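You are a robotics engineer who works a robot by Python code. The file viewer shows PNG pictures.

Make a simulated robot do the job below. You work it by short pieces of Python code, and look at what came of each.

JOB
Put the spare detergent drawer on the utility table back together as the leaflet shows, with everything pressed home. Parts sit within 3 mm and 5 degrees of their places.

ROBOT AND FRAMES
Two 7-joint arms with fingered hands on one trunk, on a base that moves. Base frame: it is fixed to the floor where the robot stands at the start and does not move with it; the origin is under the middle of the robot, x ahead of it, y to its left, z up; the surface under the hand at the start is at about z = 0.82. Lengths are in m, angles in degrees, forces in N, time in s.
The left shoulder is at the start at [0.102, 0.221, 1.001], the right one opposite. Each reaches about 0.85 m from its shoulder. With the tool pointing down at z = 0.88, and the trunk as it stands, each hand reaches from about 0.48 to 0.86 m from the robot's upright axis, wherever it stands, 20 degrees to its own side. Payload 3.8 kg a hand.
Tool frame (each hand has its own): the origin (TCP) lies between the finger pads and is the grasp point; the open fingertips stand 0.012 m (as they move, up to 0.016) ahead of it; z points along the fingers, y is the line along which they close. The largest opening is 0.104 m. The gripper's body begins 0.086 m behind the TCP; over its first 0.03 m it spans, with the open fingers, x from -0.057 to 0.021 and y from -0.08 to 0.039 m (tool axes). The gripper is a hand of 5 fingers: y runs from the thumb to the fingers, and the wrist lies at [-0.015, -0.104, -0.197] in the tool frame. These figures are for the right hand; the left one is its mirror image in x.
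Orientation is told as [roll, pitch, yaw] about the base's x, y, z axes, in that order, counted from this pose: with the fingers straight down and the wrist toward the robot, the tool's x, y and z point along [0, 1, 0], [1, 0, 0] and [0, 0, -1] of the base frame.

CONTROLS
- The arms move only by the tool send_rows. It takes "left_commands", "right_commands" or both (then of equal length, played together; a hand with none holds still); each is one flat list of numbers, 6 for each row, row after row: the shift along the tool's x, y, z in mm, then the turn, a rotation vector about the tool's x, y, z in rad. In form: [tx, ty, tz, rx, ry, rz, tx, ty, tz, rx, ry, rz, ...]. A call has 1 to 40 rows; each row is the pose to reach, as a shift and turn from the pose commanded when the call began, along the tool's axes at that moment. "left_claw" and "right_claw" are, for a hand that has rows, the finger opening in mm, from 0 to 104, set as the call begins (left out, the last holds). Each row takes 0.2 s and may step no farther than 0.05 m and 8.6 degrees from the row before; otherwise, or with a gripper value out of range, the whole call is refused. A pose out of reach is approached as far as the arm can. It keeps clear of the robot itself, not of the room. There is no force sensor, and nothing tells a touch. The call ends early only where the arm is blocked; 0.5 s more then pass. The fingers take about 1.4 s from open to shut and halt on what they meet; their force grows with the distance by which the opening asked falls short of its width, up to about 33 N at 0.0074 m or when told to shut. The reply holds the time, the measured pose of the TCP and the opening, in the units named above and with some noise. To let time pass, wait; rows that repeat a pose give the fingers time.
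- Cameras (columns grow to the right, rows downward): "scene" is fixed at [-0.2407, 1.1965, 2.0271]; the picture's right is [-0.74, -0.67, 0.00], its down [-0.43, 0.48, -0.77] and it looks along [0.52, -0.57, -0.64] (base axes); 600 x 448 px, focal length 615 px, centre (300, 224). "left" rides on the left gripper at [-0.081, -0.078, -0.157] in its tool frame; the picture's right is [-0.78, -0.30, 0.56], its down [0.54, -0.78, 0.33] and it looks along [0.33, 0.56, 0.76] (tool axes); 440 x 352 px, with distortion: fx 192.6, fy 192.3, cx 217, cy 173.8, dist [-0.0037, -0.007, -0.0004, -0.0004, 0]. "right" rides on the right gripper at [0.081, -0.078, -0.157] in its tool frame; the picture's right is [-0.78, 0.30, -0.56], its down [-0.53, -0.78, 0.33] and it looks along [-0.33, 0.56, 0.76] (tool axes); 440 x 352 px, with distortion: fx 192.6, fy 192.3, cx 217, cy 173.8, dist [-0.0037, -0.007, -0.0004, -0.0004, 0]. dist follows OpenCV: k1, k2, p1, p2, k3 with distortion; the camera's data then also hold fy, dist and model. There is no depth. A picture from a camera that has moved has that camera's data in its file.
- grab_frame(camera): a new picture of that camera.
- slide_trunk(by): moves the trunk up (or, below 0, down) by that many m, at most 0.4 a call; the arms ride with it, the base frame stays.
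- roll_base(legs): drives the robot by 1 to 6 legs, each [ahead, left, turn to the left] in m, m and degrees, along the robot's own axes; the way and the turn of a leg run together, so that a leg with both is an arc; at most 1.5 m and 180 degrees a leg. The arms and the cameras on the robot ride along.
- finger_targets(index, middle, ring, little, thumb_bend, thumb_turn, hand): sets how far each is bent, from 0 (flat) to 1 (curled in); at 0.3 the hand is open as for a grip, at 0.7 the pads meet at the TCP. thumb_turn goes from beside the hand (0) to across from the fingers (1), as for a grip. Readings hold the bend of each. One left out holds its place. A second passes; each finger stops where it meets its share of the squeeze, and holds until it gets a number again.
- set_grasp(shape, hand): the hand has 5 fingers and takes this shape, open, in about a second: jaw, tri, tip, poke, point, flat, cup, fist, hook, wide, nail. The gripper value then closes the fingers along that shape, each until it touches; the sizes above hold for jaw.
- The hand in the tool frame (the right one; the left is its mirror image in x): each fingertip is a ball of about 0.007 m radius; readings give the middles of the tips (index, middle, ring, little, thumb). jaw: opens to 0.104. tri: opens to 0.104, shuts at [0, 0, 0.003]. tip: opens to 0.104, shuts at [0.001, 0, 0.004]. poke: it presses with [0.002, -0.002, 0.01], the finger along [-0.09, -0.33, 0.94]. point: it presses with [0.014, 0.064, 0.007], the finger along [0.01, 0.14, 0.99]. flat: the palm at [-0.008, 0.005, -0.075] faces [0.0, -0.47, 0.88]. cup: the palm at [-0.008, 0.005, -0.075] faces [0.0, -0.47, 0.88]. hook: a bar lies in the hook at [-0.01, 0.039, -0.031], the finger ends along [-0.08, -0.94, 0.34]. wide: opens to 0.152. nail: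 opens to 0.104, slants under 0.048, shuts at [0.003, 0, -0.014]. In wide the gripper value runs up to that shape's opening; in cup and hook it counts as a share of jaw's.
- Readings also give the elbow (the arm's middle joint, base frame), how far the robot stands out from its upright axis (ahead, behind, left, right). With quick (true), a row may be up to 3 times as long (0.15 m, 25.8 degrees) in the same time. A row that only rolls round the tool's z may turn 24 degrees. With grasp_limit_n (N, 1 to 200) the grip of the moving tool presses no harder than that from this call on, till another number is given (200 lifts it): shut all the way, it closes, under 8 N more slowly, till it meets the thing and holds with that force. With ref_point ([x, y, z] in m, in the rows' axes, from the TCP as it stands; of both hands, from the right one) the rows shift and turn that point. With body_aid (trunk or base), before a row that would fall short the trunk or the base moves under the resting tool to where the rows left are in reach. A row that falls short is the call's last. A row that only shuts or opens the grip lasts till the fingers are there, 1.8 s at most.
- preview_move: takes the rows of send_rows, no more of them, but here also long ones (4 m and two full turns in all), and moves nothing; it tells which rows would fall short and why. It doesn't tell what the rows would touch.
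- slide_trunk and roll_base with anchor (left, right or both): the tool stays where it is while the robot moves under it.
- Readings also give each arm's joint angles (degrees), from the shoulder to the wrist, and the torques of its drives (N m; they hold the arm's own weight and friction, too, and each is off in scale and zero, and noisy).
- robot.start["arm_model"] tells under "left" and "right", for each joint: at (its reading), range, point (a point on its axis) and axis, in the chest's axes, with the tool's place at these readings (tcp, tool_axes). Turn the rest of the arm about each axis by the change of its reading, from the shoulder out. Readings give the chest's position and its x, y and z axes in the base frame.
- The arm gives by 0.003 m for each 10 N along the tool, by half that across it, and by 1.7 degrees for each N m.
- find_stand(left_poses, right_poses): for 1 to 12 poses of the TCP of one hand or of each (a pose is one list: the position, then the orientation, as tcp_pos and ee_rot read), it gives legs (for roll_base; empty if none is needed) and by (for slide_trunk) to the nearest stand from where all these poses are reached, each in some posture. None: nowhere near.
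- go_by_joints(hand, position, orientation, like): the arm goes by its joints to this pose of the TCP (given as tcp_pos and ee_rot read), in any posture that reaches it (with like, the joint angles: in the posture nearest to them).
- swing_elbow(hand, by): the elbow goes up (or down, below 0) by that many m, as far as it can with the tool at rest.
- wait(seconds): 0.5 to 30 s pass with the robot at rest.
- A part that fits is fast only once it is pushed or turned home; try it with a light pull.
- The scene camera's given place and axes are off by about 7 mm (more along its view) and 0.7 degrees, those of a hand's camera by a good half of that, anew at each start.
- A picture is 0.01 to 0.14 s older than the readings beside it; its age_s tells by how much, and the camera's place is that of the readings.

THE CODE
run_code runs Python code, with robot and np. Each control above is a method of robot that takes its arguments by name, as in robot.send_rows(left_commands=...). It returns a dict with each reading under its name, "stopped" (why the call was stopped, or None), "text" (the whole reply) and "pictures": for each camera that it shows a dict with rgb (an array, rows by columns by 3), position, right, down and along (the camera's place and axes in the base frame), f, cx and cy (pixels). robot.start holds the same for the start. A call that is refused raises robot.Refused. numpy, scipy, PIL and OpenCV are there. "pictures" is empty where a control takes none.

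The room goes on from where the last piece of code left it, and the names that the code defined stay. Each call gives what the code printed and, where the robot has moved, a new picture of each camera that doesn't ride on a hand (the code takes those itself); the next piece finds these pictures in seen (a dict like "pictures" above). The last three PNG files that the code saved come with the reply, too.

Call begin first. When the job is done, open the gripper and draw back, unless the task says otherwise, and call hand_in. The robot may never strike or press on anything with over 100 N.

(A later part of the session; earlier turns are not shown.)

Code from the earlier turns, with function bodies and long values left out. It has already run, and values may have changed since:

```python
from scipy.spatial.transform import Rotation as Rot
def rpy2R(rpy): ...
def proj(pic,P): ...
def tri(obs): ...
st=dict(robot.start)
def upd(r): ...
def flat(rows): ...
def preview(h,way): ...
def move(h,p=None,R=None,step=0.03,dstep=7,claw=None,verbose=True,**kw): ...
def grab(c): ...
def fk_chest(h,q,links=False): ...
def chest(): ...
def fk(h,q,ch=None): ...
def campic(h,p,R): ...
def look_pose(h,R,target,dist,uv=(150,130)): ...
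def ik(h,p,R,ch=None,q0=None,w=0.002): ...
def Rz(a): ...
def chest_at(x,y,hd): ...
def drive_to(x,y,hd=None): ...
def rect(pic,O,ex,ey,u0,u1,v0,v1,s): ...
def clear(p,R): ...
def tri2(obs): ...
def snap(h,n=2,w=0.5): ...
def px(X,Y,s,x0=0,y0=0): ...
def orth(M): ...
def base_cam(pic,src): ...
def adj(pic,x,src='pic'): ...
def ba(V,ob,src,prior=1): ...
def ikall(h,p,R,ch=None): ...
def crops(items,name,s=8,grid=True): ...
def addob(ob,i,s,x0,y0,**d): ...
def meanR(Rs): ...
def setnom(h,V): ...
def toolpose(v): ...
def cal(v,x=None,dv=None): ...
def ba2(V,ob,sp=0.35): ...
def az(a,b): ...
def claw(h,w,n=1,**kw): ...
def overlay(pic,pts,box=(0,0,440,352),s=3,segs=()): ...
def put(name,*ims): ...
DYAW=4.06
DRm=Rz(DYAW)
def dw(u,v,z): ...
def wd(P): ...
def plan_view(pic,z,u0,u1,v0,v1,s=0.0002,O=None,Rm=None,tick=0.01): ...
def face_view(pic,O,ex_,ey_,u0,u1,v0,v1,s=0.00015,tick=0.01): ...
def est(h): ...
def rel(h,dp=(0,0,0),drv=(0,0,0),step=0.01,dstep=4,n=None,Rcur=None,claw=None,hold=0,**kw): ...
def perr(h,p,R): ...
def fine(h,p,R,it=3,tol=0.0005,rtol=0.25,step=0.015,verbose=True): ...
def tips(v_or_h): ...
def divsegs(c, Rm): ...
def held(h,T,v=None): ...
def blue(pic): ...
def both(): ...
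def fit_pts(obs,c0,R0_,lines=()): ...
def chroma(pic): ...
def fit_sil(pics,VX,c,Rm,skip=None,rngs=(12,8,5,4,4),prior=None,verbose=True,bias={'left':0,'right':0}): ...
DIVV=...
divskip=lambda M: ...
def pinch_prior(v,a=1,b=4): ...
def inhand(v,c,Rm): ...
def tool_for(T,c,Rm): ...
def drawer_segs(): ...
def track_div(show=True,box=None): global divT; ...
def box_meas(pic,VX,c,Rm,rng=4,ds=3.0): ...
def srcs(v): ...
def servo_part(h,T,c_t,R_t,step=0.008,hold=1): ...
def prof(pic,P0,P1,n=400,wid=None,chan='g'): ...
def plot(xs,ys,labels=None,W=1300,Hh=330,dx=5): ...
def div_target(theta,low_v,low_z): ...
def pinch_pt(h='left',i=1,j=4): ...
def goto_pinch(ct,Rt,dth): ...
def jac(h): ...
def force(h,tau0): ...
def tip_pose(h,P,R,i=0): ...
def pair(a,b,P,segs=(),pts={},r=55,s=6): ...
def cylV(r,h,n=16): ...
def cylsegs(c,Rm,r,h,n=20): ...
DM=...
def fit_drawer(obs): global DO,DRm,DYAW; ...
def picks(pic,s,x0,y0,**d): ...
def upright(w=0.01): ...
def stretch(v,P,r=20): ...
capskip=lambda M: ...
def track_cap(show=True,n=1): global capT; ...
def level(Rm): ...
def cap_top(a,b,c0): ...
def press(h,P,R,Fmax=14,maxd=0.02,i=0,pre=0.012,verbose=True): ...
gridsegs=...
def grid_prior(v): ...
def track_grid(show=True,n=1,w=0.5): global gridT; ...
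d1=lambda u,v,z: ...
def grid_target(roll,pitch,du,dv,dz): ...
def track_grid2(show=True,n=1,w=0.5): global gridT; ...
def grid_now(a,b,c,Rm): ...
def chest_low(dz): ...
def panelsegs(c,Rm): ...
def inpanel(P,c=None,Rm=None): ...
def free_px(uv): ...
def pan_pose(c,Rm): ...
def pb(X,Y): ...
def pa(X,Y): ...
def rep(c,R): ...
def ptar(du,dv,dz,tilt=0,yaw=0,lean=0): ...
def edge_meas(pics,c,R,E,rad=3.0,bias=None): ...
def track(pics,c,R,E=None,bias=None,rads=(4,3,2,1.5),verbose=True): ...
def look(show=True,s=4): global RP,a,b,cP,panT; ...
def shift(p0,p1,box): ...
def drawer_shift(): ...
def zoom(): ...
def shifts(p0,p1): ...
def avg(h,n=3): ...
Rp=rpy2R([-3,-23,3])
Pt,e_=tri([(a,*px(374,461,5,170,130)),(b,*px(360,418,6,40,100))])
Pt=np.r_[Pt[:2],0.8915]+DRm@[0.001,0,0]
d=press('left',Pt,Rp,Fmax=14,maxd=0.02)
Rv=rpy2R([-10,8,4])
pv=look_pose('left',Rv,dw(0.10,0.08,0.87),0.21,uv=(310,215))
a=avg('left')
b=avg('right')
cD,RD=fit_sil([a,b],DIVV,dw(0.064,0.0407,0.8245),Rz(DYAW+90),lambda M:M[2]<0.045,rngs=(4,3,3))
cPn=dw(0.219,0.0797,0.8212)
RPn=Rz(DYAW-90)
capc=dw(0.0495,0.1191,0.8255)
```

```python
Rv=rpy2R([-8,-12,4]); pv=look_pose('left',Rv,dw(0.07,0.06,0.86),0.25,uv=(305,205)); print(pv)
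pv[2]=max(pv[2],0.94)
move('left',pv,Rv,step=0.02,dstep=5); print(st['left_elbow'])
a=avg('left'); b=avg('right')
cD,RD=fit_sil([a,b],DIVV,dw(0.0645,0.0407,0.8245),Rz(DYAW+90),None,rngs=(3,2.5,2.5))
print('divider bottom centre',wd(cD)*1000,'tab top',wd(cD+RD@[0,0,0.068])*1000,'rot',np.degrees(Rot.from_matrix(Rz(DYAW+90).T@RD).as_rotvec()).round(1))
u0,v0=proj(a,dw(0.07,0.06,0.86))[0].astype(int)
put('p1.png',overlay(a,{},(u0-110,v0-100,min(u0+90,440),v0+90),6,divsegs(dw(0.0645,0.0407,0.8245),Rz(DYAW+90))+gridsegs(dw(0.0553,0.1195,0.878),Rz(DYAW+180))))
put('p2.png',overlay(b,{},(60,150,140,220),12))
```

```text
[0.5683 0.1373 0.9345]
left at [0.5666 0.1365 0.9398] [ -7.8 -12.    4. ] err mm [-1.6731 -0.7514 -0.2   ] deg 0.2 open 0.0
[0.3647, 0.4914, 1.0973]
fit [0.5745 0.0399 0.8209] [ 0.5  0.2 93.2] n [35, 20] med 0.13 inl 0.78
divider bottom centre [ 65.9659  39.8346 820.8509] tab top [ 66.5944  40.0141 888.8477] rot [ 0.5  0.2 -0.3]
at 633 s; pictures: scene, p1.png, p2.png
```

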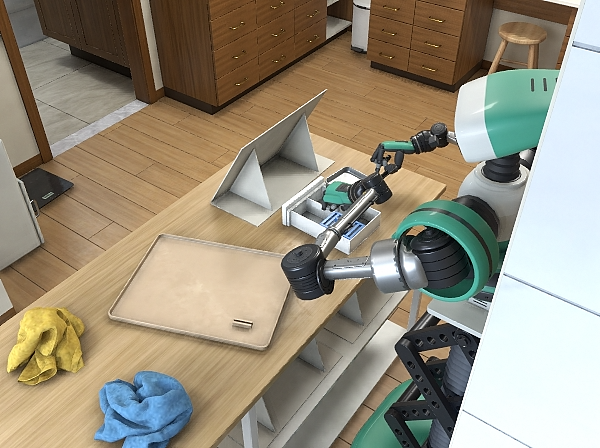

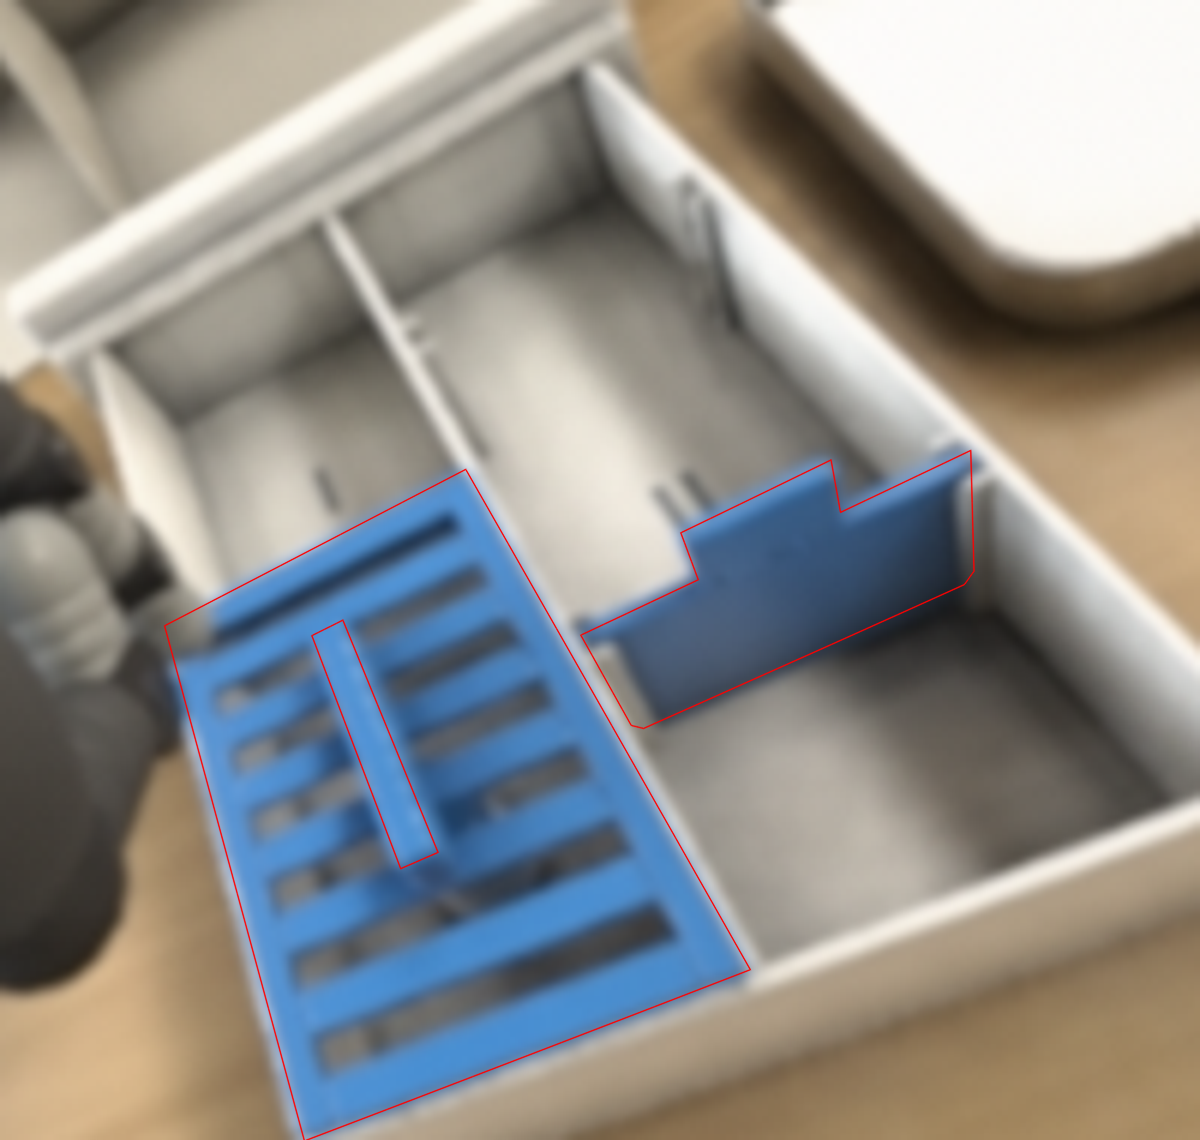

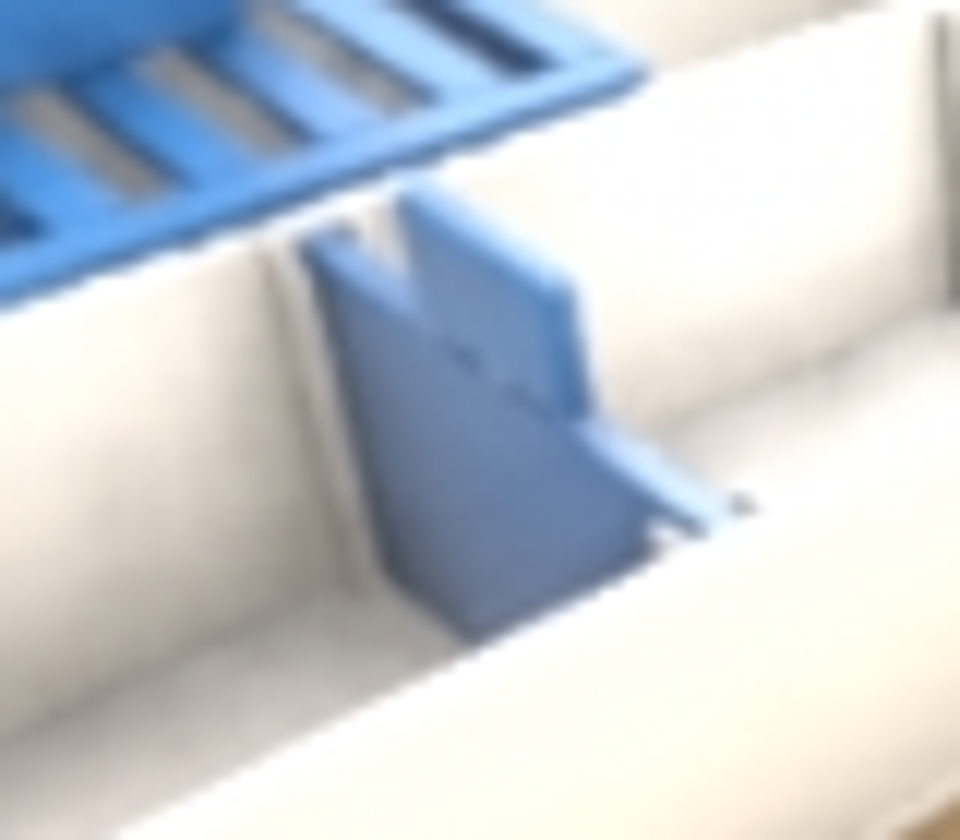

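```python
rel('left',[0,0,0.10],step=0.02); rel('right',[0,0,0.12],step=0.02)
tl=(np.array([0.56,0.33,1.07]),rpy2R([-15,-5,-5])); tr=(np.array([0.57,-0.20,1.07]),rpy2R([25,-15,25]))
t1=preview('left',[tl]); t2=preview('right',[tr]); print(t1,t2)
if 'every row' in t1: move('left',*tl,step=0.025)
if 'every row' in t2: move('right',*tr,step=0.025)
for h in('left','right'):
    upd(robot.set_grasp(shape='jaw',hand=h)); claw(h,100,n=3,grasp_limit_n=200)
upd(robot.wait(seconds=2)); print(st['left_elbow'],st['right_elbow'],st['left_opening'],st['right_opening'])
a,b=both(); put('p1.png',overlay(a,{},(0,0,440,352),2),overlay(b,{},(0,0,440,352),2))
```

```text
every row is in reach
left fingertips at the last pose, as now bent (base frame): [[0.562, 0.328, 1.067], [0.555, 0.352, 1.111], [0.553, 0.37, 1.115], [0.552, 0.384, 1.118], [0.554, 0.336, 1.11]] every row is in reach
right fingertips at the last pose, as now bent (base frame): [[0.568, -0.198, 1.067], [0.569, -0.232, 1.105], [0.574, -0.25, 1.105], [0.579, -0.263, 1.106], [0.563, -0.217, 1.107]]
left at [0.561  0.3305 1.0682] [-15.1  -5.   -5.2] err mm [ 1.   0.5 -1.8] deg 0.23 open 0.0
right at [ 0.5704 -0.2013  1.0701] [ 24.9 -15.4  24.9] err mm [ 0.4 -1.3  0.1] deg 0.43 open 0.0
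[0.2493, 0.6585, 1.1729] [0.1572, -0.3244, 1.149] 0.0939 0.0957
at 645 s; pictures: scene, p1.png
```

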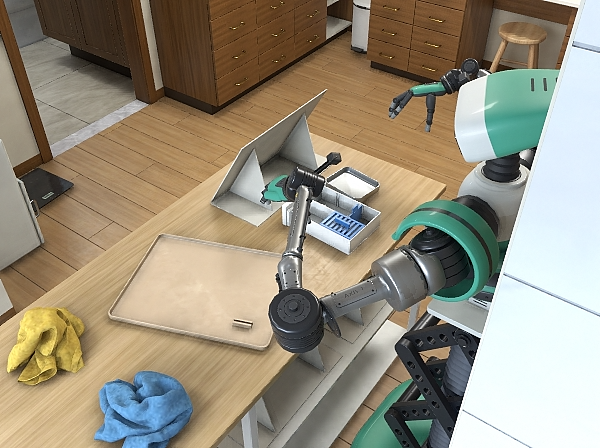

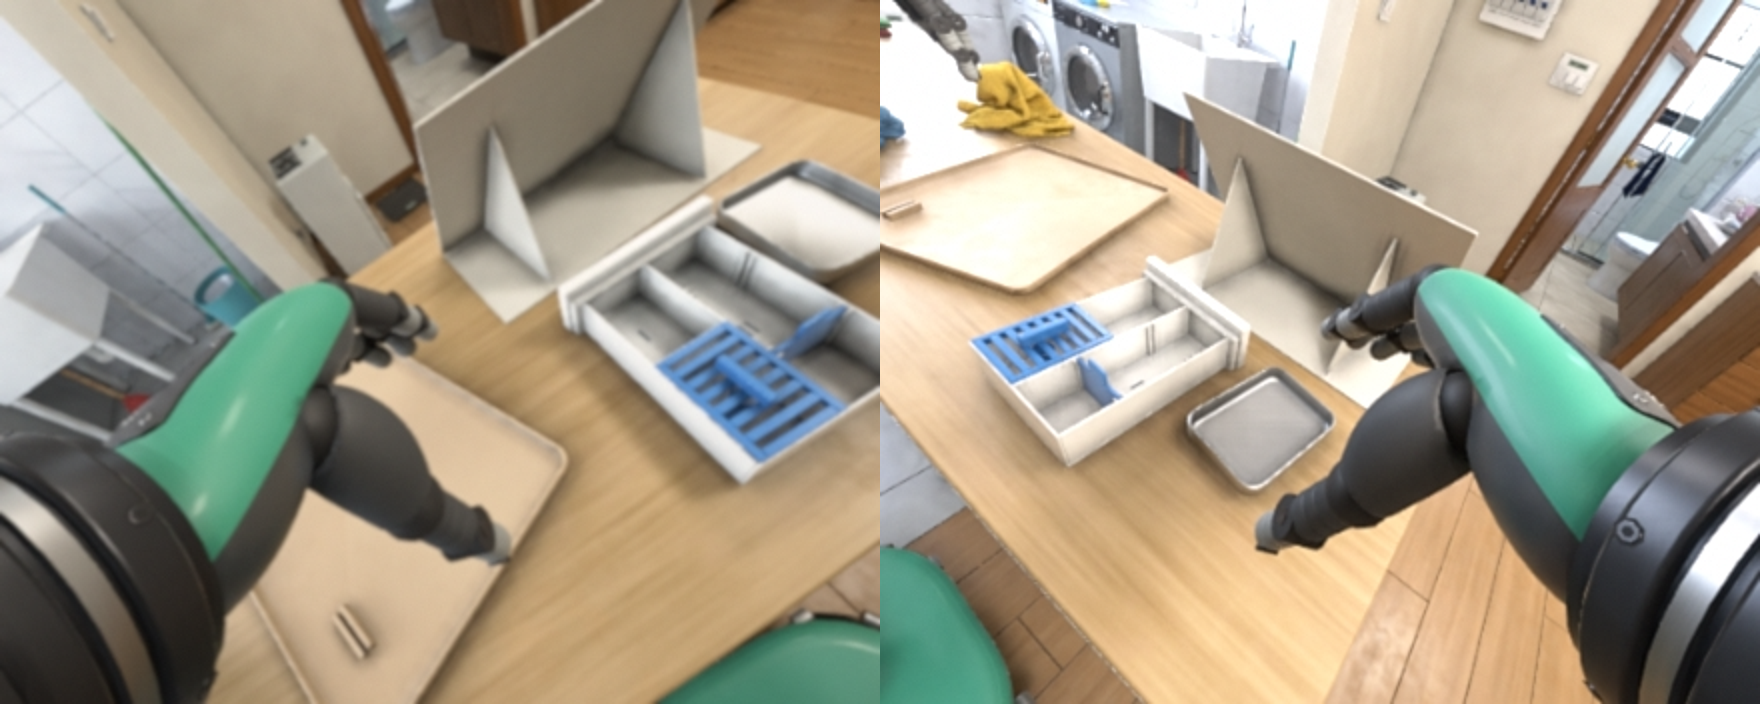

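Request:
hand_in()

```text
Handed in.
```

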